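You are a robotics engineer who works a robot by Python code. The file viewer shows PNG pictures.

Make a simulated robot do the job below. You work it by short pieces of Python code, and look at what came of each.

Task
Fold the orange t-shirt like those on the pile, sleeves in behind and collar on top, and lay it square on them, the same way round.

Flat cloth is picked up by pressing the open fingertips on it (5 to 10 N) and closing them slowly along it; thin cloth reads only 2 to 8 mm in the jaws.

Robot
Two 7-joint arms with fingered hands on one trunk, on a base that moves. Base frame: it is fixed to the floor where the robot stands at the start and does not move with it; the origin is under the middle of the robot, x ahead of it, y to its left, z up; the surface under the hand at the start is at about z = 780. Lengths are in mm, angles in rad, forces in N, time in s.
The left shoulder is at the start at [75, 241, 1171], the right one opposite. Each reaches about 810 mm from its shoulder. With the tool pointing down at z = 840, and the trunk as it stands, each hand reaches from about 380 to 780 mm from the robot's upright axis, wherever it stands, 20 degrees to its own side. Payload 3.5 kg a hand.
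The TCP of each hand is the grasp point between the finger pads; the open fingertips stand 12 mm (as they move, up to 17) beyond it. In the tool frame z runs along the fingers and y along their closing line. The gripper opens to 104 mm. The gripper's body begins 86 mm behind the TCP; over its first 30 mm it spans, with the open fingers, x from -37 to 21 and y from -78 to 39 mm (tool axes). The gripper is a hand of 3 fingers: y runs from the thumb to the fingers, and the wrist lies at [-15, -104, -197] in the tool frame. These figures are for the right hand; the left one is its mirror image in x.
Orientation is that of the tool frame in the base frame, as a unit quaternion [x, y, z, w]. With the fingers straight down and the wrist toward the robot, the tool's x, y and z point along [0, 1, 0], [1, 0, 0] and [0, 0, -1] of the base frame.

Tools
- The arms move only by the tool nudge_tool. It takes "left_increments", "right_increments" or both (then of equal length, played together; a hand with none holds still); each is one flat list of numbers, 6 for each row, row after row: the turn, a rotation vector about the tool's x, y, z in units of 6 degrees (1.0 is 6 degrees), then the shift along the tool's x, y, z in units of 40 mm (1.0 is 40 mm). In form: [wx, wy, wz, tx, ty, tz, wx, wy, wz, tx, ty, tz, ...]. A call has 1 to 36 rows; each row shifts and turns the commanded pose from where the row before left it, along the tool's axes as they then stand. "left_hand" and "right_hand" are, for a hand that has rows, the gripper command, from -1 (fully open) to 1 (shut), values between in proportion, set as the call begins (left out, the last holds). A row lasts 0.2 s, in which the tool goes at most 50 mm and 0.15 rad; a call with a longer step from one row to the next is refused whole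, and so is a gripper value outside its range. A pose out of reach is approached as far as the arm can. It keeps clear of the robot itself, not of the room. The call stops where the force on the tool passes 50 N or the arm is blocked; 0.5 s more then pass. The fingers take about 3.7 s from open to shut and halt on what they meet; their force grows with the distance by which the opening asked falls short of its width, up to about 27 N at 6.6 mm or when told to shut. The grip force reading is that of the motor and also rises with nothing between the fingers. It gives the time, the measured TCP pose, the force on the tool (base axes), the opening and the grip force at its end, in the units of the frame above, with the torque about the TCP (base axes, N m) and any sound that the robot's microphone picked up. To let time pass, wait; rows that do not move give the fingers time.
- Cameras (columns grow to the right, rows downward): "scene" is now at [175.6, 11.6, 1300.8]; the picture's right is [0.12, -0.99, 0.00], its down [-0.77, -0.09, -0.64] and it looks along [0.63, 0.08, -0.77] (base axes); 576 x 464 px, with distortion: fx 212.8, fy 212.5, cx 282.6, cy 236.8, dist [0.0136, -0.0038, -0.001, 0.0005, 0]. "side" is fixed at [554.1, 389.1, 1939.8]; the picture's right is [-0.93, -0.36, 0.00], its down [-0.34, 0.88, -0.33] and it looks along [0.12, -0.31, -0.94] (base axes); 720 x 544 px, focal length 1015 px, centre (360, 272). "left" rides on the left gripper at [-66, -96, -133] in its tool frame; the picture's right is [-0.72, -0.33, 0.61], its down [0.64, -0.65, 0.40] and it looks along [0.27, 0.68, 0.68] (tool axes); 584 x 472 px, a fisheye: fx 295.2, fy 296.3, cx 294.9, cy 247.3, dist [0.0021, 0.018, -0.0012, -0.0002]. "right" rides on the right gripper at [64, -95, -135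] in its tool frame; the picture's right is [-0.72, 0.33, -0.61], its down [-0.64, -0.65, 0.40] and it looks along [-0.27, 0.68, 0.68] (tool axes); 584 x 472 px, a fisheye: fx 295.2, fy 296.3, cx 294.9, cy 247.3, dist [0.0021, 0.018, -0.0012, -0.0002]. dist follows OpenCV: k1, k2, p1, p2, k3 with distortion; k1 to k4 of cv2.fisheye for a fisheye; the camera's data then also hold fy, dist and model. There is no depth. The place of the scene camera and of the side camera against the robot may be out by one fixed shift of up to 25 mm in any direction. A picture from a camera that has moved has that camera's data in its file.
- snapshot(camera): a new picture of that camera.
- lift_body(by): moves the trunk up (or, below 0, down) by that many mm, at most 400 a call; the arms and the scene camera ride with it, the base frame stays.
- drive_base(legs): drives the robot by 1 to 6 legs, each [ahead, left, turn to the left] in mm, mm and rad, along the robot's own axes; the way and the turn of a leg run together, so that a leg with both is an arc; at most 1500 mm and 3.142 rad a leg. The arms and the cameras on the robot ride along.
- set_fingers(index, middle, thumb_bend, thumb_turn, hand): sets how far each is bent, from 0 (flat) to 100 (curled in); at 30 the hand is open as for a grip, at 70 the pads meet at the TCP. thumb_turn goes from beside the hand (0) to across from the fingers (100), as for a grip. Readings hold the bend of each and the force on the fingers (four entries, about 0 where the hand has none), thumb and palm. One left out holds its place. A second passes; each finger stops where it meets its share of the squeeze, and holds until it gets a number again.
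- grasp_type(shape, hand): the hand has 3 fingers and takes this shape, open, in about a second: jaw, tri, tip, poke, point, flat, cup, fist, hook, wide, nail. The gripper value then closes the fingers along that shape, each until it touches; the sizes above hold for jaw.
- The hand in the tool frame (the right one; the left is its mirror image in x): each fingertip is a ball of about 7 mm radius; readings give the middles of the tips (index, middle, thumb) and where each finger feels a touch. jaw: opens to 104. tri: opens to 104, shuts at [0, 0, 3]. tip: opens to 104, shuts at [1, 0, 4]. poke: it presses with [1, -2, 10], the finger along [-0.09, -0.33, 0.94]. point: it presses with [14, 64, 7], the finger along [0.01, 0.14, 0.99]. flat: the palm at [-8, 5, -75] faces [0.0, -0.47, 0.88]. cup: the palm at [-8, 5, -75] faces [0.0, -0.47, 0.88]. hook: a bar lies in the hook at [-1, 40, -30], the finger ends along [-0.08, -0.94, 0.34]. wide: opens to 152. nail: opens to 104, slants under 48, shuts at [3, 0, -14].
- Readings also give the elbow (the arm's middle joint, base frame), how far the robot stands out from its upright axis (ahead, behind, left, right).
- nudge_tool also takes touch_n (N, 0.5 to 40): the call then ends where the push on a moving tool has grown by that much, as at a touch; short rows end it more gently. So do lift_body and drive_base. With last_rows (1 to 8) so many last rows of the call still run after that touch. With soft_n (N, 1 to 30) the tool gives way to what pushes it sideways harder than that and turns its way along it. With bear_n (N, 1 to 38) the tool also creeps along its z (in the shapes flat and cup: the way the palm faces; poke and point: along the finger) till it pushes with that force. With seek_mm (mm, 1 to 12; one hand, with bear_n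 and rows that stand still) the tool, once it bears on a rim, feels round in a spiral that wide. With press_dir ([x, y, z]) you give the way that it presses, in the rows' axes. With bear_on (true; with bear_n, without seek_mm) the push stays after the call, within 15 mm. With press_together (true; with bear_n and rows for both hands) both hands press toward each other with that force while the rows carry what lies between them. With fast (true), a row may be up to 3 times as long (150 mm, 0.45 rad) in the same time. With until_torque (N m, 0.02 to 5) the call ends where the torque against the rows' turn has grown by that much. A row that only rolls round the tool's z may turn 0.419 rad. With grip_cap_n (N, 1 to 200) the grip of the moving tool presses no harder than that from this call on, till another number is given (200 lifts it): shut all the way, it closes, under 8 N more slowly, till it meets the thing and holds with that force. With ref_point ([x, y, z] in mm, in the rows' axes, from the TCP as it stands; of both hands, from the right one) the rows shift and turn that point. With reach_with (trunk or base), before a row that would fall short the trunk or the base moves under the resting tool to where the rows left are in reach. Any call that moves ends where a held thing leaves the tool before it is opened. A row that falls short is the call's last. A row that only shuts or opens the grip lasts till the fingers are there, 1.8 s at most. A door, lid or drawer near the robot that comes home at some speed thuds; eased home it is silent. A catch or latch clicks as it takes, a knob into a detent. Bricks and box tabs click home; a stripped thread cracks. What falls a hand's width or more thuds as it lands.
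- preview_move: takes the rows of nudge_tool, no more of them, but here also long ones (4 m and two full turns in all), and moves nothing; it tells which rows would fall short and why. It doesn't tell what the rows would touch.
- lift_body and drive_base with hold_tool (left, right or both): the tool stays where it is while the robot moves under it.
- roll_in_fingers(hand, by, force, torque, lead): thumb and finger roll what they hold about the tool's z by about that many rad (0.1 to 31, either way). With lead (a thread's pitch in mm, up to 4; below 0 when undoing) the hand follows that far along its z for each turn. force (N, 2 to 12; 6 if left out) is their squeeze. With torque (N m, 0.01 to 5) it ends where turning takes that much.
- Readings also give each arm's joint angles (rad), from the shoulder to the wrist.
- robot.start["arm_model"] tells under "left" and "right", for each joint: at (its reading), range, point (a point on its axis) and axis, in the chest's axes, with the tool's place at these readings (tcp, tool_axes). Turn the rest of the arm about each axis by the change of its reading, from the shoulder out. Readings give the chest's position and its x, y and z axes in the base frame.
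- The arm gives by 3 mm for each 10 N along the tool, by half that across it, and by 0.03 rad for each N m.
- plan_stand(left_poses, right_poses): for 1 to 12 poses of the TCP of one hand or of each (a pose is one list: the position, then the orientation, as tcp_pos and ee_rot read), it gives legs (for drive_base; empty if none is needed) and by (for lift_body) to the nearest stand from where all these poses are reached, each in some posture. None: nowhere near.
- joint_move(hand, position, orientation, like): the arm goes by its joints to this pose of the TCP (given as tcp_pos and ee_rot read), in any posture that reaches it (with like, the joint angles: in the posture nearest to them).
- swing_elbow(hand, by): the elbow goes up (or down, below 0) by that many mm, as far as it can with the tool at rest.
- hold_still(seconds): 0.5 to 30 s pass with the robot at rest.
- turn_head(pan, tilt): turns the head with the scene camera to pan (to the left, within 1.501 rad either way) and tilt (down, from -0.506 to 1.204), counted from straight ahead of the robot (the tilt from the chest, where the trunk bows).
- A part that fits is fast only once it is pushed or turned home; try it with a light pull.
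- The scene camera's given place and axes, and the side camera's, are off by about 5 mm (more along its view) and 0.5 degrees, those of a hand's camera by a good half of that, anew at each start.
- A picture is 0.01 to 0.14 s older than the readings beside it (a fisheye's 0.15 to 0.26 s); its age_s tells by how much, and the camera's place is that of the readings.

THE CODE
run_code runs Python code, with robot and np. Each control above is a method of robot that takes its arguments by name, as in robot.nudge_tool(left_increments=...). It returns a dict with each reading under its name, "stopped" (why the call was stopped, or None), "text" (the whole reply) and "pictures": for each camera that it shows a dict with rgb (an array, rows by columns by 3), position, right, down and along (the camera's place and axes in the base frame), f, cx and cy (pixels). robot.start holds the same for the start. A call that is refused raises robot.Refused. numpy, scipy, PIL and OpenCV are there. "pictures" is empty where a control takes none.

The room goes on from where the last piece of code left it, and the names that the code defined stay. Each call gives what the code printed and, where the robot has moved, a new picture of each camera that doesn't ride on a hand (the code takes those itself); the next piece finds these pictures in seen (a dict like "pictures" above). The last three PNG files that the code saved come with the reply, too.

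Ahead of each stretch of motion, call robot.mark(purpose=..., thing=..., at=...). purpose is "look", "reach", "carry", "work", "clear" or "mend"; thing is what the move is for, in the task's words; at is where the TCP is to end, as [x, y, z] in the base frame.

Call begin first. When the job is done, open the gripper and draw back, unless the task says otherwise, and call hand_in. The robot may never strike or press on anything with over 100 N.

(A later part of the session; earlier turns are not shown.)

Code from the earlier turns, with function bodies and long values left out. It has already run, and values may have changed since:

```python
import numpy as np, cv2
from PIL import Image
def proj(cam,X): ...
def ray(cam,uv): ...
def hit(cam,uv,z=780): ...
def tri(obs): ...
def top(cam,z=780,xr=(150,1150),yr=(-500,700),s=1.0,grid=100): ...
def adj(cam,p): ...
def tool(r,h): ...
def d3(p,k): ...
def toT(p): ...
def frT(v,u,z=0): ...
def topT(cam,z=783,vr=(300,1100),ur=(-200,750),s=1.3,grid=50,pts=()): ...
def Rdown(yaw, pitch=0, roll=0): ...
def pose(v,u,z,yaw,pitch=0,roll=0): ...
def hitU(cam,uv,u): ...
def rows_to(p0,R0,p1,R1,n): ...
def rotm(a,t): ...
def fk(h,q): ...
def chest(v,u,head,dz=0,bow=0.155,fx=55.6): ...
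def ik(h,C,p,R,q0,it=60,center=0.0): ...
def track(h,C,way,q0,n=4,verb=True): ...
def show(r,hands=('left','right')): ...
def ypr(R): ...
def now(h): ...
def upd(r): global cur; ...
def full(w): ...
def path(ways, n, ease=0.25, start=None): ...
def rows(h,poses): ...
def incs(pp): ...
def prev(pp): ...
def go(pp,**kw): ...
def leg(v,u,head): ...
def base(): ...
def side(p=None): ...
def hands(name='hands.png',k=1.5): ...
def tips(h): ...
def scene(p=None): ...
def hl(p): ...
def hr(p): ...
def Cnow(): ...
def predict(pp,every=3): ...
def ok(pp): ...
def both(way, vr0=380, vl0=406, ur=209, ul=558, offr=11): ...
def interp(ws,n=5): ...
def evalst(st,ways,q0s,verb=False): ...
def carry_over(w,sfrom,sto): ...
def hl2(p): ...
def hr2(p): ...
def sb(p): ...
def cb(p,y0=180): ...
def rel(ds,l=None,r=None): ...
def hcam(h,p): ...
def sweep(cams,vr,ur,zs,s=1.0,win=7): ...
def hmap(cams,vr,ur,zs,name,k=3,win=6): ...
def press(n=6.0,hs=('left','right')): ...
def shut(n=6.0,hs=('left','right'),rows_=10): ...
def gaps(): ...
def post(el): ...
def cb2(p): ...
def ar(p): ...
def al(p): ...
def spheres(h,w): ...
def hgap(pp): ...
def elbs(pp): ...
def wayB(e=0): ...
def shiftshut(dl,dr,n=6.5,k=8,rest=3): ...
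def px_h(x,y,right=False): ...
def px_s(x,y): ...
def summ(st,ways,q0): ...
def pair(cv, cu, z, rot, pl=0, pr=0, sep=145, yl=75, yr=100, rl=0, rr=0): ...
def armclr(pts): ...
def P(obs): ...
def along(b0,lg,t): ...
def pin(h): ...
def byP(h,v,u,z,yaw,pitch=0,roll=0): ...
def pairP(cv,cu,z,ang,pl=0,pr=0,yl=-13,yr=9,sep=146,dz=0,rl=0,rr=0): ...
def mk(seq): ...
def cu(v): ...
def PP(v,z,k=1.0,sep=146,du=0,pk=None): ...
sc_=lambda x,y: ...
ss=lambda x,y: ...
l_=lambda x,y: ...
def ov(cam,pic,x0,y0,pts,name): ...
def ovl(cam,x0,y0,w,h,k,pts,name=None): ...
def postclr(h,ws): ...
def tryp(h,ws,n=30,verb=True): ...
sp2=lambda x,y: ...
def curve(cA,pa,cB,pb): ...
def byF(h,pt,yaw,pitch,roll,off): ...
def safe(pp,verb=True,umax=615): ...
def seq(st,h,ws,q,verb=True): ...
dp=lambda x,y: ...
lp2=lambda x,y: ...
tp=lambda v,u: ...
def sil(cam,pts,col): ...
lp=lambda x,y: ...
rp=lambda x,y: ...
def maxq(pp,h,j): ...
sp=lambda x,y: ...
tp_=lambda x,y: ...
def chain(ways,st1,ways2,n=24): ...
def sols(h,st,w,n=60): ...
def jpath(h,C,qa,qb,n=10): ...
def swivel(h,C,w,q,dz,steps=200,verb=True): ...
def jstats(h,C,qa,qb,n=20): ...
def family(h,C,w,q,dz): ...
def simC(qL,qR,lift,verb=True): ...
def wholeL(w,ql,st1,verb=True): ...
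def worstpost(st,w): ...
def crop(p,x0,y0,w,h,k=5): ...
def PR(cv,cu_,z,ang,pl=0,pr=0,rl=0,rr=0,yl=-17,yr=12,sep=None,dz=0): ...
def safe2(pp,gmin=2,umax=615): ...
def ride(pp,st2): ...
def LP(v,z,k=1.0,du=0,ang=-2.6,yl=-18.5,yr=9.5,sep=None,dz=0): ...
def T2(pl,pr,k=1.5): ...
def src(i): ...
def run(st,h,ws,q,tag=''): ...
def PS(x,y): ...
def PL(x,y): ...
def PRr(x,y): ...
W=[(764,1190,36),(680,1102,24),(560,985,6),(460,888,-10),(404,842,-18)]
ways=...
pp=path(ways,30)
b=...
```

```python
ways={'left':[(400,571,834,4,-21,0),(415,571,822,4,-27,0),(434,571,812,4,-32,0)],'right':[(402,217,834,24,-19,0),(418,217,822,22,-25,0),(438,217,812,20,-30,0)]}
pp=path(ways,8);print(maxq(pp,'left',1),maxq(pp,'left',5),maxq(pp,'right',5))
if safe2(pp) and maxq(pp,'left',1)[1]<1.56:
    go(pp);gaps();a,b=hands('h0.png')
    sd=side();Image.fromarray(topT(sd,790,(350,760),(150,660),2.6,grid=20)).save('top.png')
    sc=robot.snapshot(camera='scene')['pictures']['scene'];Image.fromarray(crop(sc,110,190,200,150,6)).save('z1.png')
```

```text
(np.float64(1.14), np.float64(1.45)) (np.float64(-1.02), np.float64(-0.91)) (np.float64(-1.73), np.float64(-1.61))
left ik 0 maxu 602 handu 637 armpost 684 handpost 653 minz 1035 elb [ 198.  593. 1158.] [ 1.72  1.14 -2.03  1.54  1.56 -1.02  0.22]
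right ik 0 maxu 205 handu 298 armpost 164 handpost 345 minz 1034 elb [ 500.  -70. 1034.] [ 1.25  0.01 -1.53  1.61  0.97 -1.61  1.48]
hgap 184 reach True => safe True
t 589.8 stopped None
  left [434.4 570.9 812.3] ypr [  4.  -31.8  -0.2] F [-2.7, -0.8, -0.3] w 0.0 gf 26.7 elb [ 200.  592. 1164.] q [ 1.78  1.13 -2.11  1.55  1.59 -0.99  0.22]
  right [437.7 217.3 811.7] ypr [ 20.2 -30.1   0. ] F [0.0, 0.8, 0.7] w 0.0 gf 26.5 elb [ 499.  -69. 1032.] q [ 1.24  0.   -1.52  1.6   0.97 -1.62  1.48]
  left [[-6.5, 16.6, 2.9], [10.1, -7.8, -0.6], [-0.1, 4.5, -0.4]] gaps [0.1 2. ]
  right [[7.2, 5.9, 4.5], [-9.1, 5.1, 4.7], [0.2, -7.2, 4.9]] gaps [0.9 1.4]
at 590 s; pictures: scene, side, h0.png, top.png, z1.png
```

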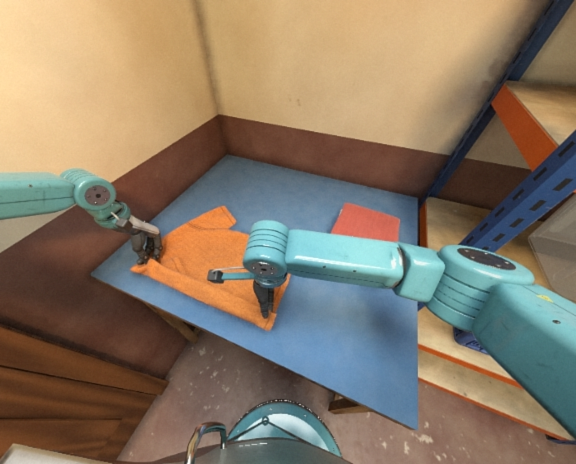

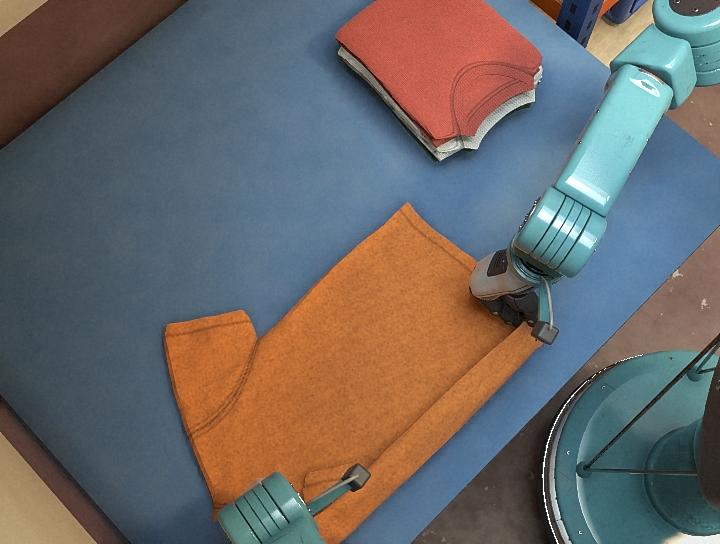

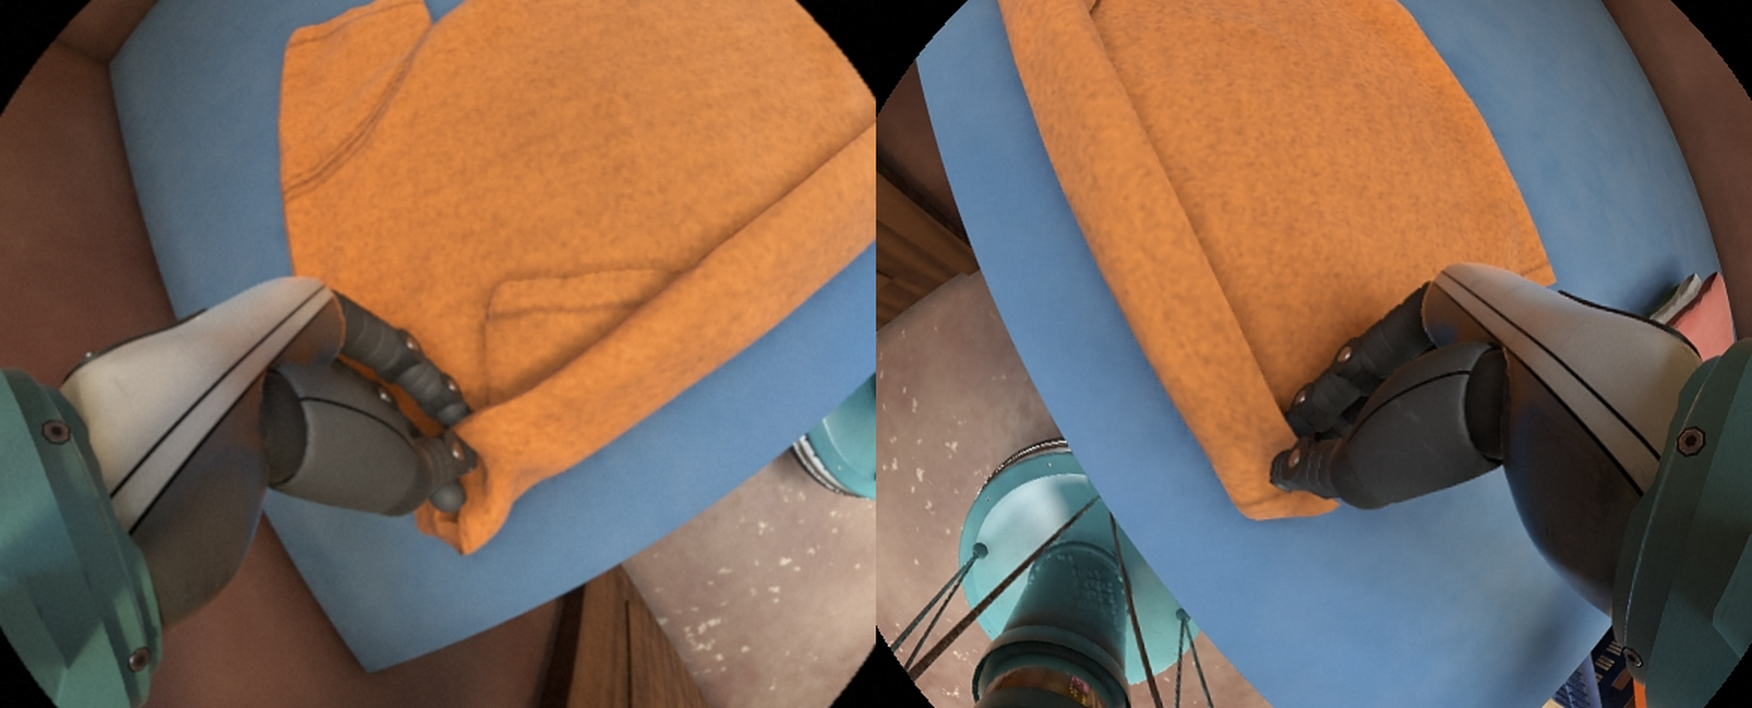

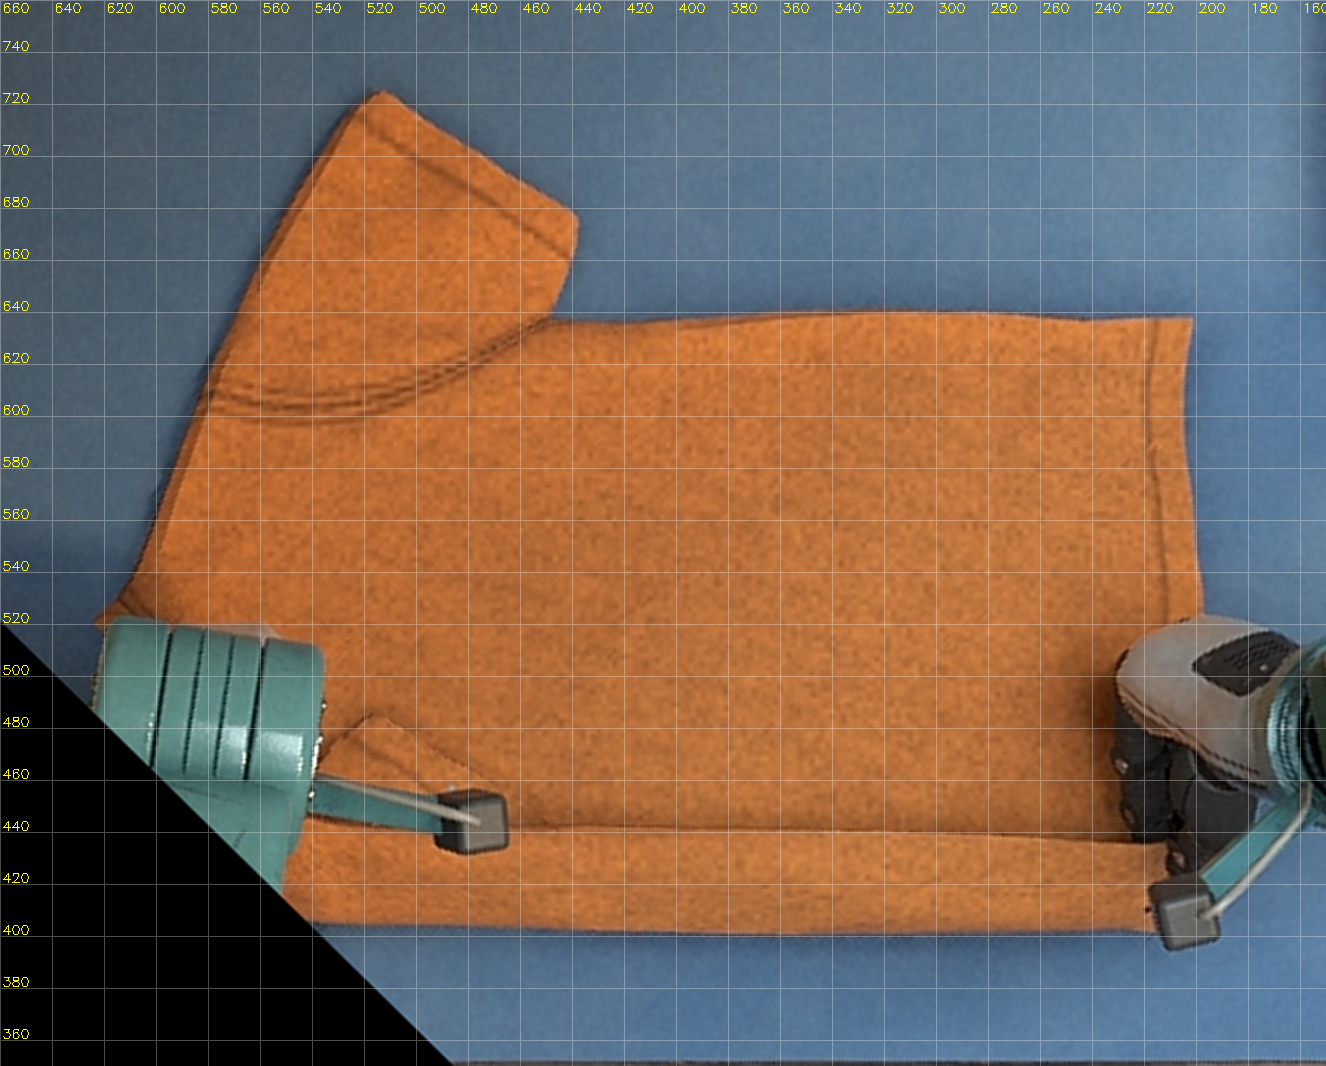

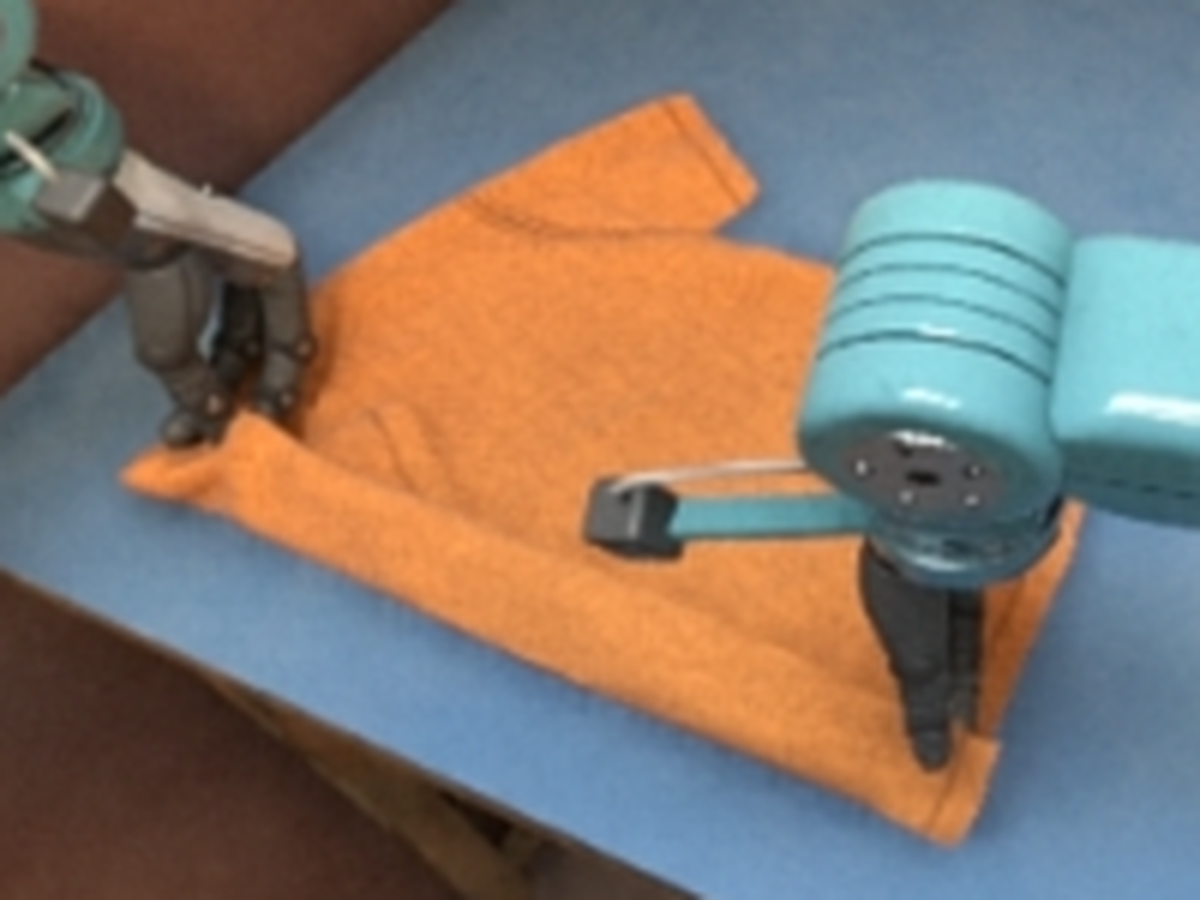

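```python
W=[(440,850,-26),(490,900,-16),(552,932,-5)]
ways={'left':[(v,571,z,4,p,0) for v,z,p in W],'right':[(v+2,217,z-8*(z-812)/120,19,p,0) for v,z,p in W]}
pp=path(ways,14);print(maxq(pp,'left',1),maxq(pp,'left',5))
if safe2(pp) and maxq(pp,'left',1)[1]<1.56:
    go(pp);gaps();a,b=hands('h0.png')
    sd=side();Image.fromarray(topT(sd,790,(350,760),(150,660),2.6,grid=20)).save('top.png')
```

```text
(np.float64(1.15), np.float64(1.25)) (np.float64(-1.01), np.float64(-0.83))
left ik 0 maxu 599 handu 637 armpost 684 handpost 635 minz 1040 elb [ 190.  594. 1191.] [ 1.95  1.17 -1.97  1.61  1.49 -0.83  0.3 ]
right ik 0 maxu 205 handu 298 armpost 122 handpost 305 minz 1034 elb [ 534.  -98. 1103.] [ 1.49  0.13 -1.46  1.77  0.79 -1.66  1.49]
hgap 184 reach True => safe True
t 593.5 stopped None
  left [552.6 570.2 930.9] ypr [ 4.1 -5.1  0.3] F [-0.8, -0.6, -0.8] w 0.0 gf 26.9 elb [ 191.  594. 1190.] q [ 1.94  1.16 -1.96  1.61  1.48 -0.83  0.31]
  right [555.1 216.7 924. ] ypr [19.  -5.   0.2] F [-0.4, 1.3, -0.5] w 0.0 gf 26.8 elb [ 535.  -99. 1101.] q [ 1.48  0.13 -1.46  1.77  0.79 -1.66  1.48]
  left [[-6.5, 16.6, 2.9], [10.1, -7.8, -0.6], [0.2, 4.9, -0.3]] gaps [-0.1  2.1]
  right [[7.2, 5.9, 4.5], [-9.1, 5.1, 4.7], [0.2, -7.2, 4.9]] gaps [0.9 1.4]
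at 594 s; pictures: scene, side, h0.png, top.png
```

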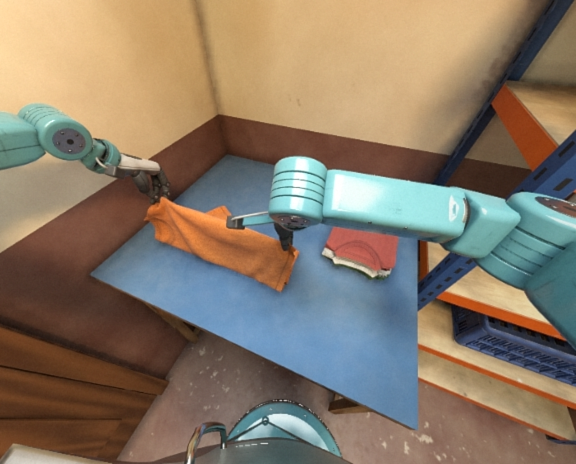

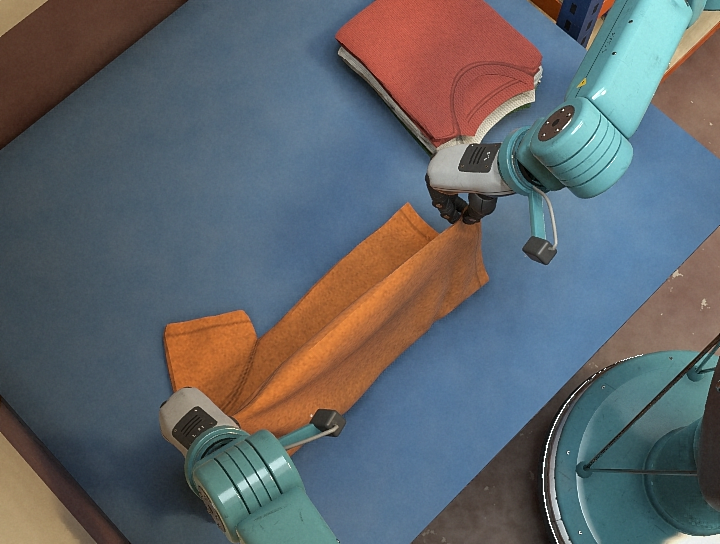

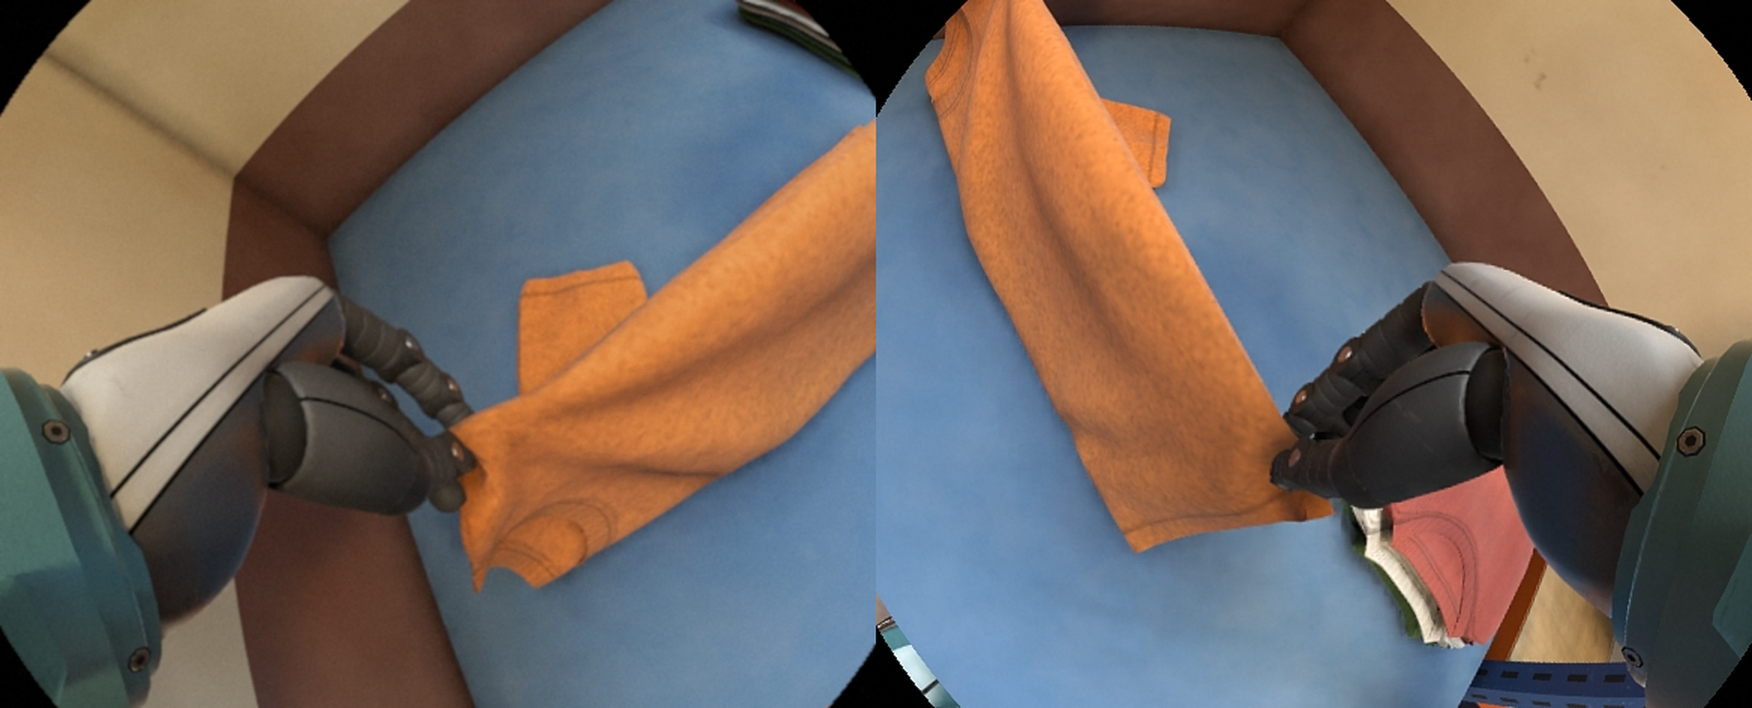

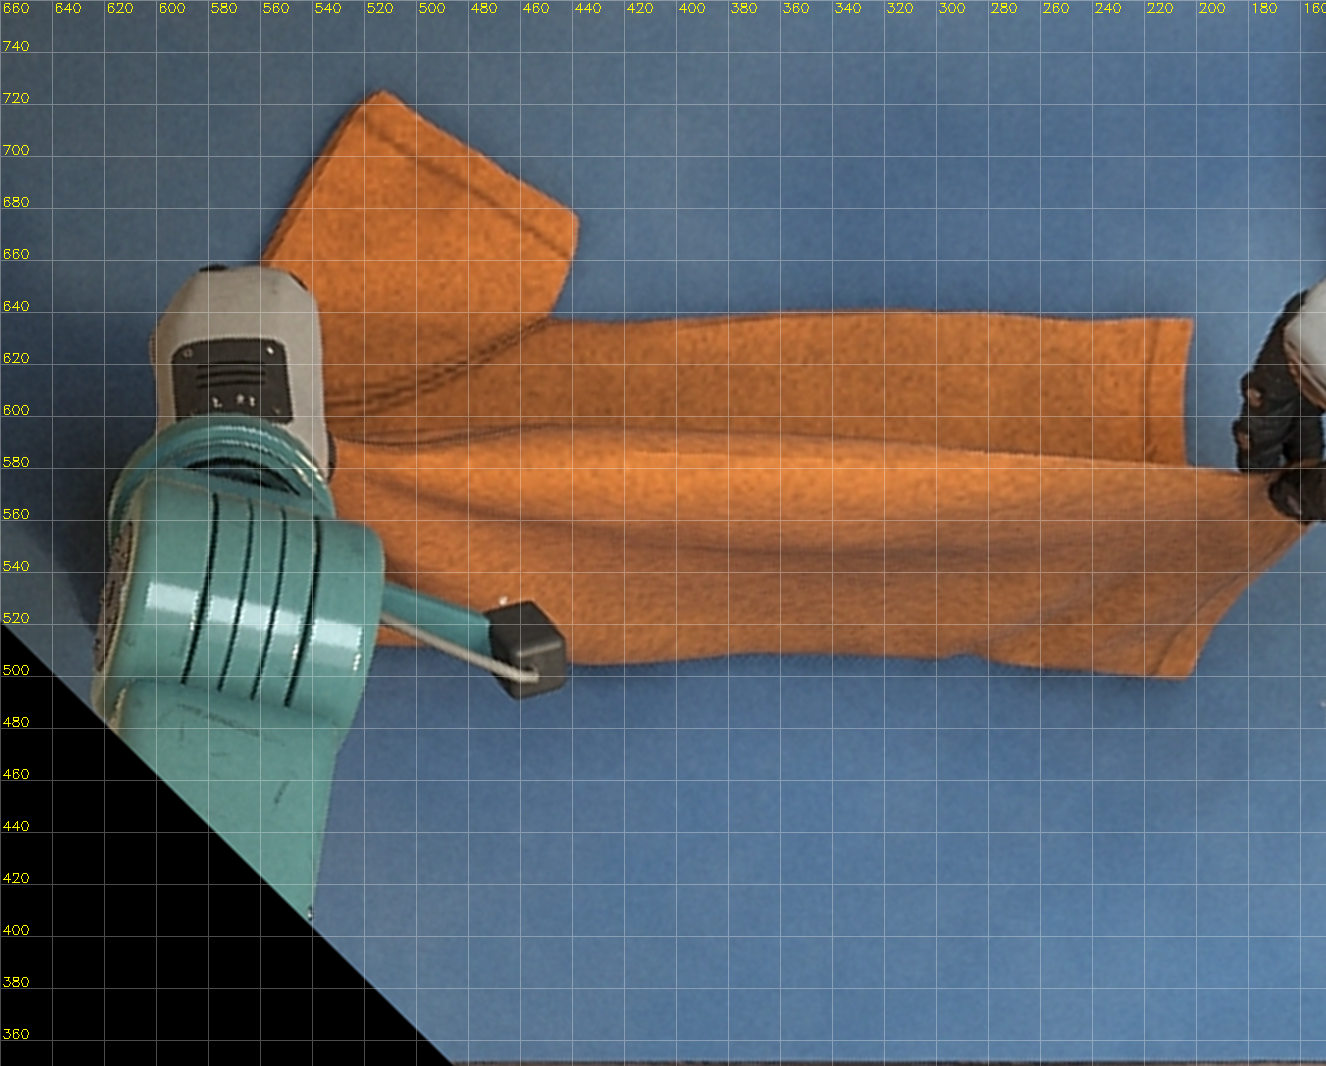

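```python
import inspect
def srcall():
    pass
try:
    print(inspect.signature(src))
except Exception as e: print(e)
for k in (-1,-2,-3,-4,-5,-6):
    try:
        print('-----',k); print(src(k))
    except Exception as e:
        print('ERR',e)
```

```text
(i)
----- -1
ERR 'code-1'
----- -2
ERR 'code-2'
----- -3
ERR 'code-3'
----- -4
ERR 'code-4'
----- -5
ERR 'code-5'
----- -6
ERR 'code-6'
at 594 s; pictures: none, as the robot has not moved
```

```python
ps=robot.snapshot(camera='side')['pictures']['side']
from PIL import Image
Image.fromarray(ps['rgb']).resize((1440,1088),Image.LANCZOS).save('n_side0.png')
hands('n_hands0.png')
print(now('left'),now('right'),base())
```

```text
[ 5.52590351e+02  5.70175371e+02  9.30900000e+02  4.06430390e+00
 -5.08163954e+00  3.08002067e-01] [ 5.55064794e+02  2.16713185e+02  9.24000000e+02  1.90109104e+01
 -5.04366672e+00  2.33774268e-01] [111.9  44.8  15.1]
at 594 s; pictures: n_side0.png, n_hands0.png
```

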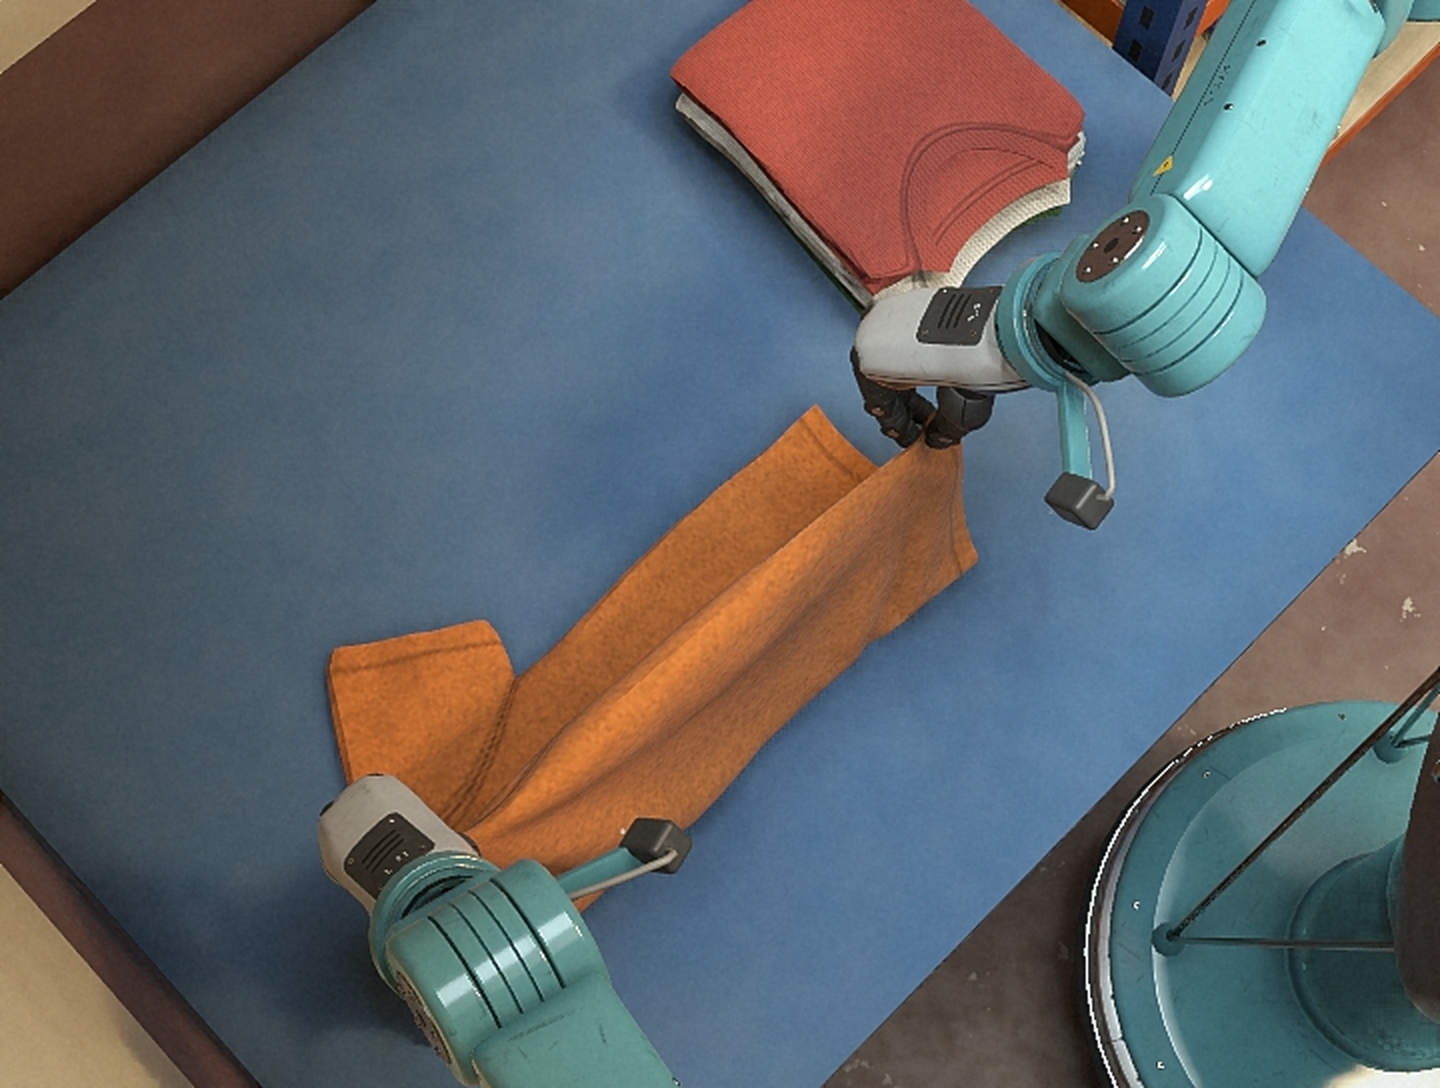

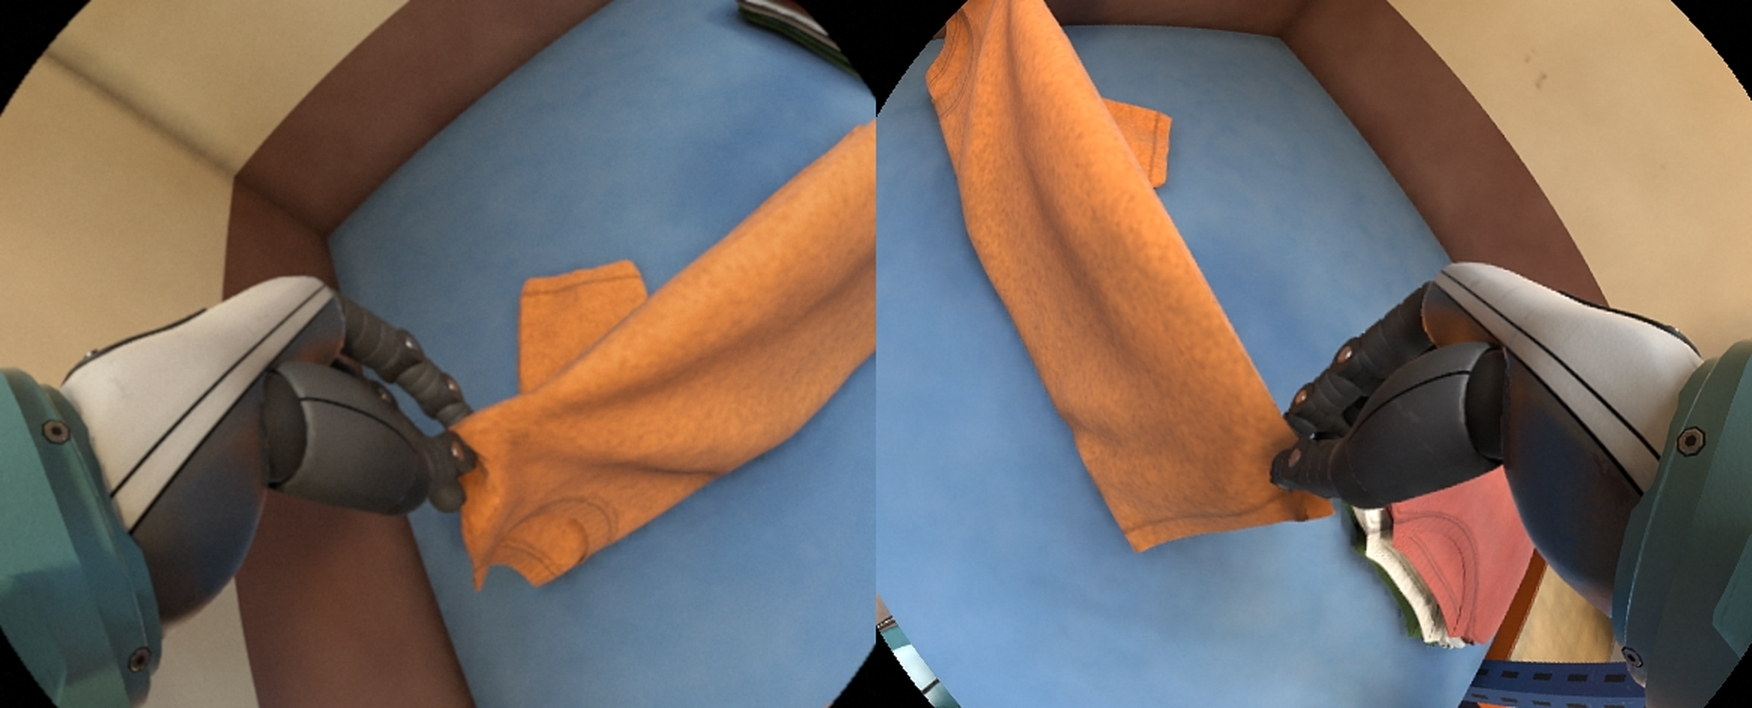

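```python
sc=robot.snapshot(camera='scene')['pictures']['scene']
Image.fromarray(crop(sc,90,150,280,190,5)).save('n_sc0.png')
sd=side();Image.fromarray(topT(sd,790,(350,760),(150,680),2.4,grid=50)).save('n_top0.png')
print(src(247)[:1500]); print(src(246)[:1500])
```

```text
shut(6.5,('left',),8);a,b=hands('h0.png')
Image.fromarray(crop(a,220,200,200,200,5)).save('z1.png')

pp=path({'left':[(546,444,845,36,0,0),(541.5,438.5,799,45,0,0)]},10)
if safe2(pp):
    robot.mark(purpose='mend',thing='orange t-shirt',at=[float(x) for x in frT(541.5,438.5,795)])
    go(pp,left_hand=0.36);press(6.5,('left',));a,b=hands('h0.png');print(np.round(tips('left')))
at 594 s; pictures: n_sc0.png, n_top0.png
```

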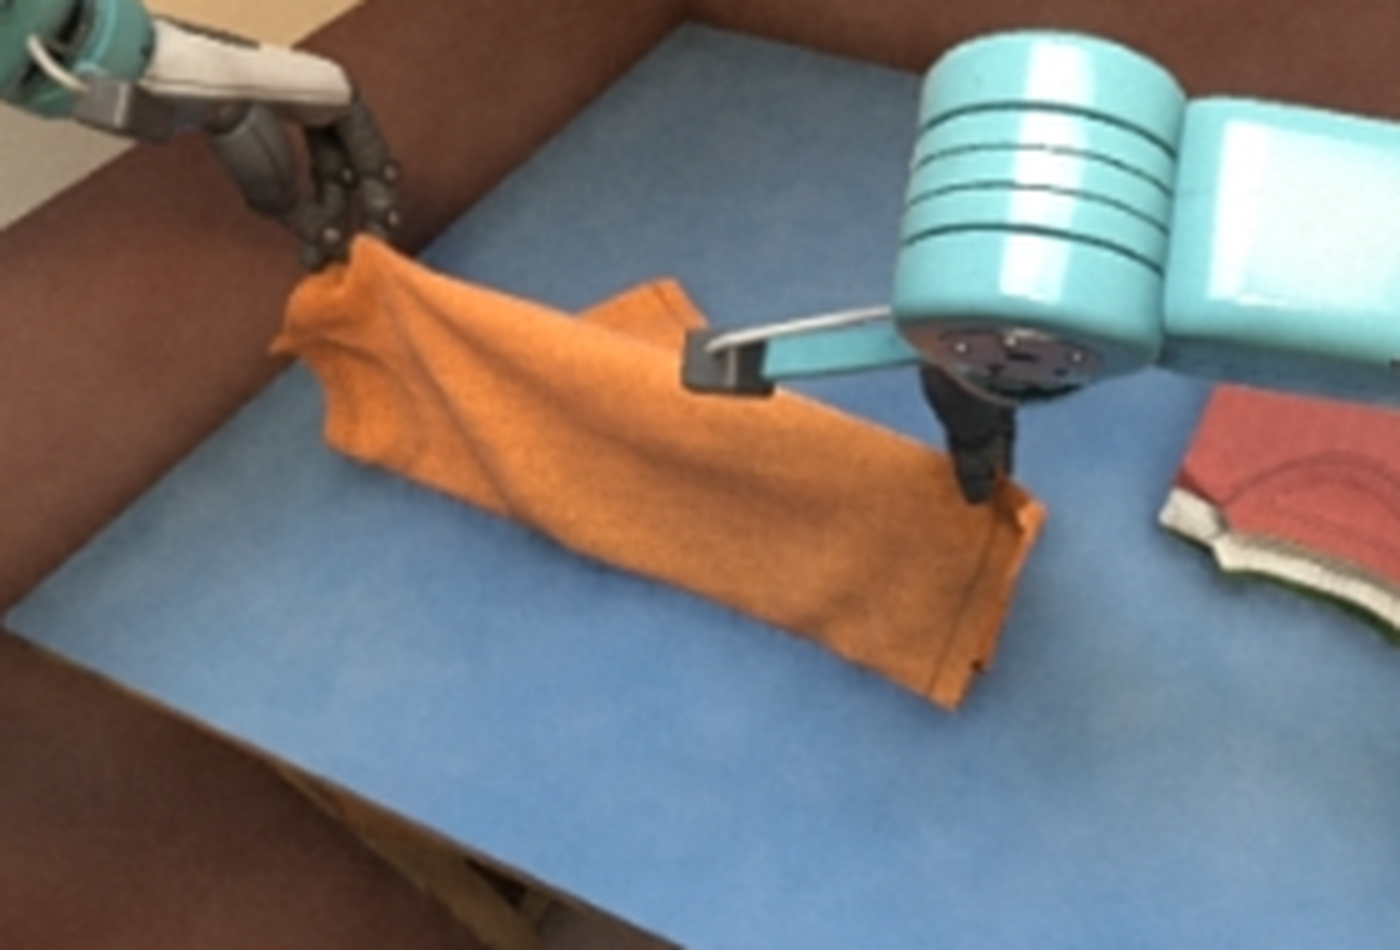

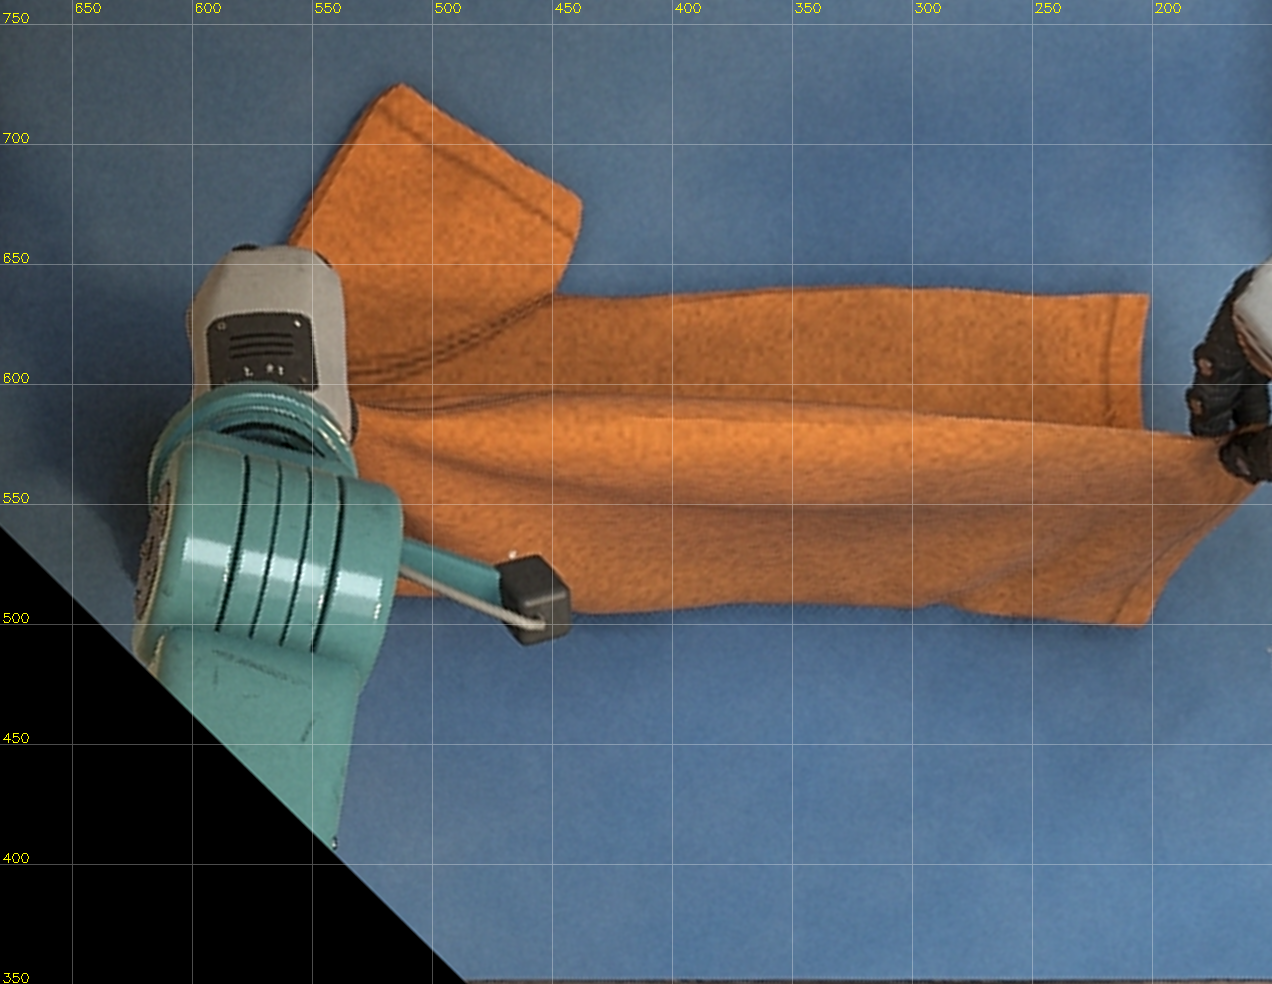

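```python
W=[(548,908,-3),(520,886,0),(475,846,4)]
ways={'left':[(v,571,z,4,p,0) for v,z,p in W],'right':[(v+2,217,z-7*(z-812)/120,19,p,0) for v,z,p in W]}
pp=path(ways,12);print(maxq(pp,'left',1),maxq(pp,'left',5))
if safe2(pp) and maxq(pp,'left',1)[1]<1.56:
    robot.mark(purpose='work',thing='orange t-shirt',at=[float(x) for x in frT(431,571,803)])
    go(pp);gaps();a,b=hands('n_h1.png')
    sd=side();Image.fromarray(topT(sd,790,(350,760),(150,680),2.4,grid=50)).save('n_top1.png')
    sc=robot.snapshot(camera='scene')['pictures']['scene']
    Image.fromarray(crop(sc,90,170,280,190,5)).save('n_sc1.png')
```

```text
(np.float64(1.17), np.float64(1.45)) (np.float64(-0.82), np.float64(-0.47))
left ik 0 maxu 602 handu 629 armpost 684 handpost 634 minz 1036 elb [ 106.  602. 1159.] [ 1.75  1.45 -2.06  1.88  1.01 -0.47  0.59]
right ik 0 maxu 173 handu 274 armpost 122 handpost 304 minz 1033 elb [ 509.  -78. 1046.] [ 1.32  0.04 -1.72  1.93  0.43 -1.75  1.79]
hgap 200 reach True => safe True
t 597.2 stopped None
  left [474.2 571.3 846.7] ypr [4.  3.9 0.2] F [0.4, -0.3, -0.5] w 0.0 gf 26.9 elb [ 105.  601. 1158.] q [ 1.71  1.45 -2.02  1.89  1.01 -0.48  0.58]
  right [476.  216.6 844.2] ypr [18.9  3.7  0. ] F [0.9, 1.4, 0.7] w 0.0 gf 27.5 elb [ 509.  -78. 1049.] q [ 1.32  0.04 -1.73  1.93  0.45 -1.75  1.8 ]
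  left [[-6.5, 16.6, 2.9], [10.1, -7.8, -0.6], [0.8, 5.3, -1.1]] gaps [0.  2.1]
  right [[7.2, 5.9, 4.5], [-9.1, 5.1, 4.7], [0.2, -7.2, 4.9]] gaps [0.9 1.4]
at 597 s; pictures: scene, side, n_h1.png, n_top1.png, n_sc1.png
```

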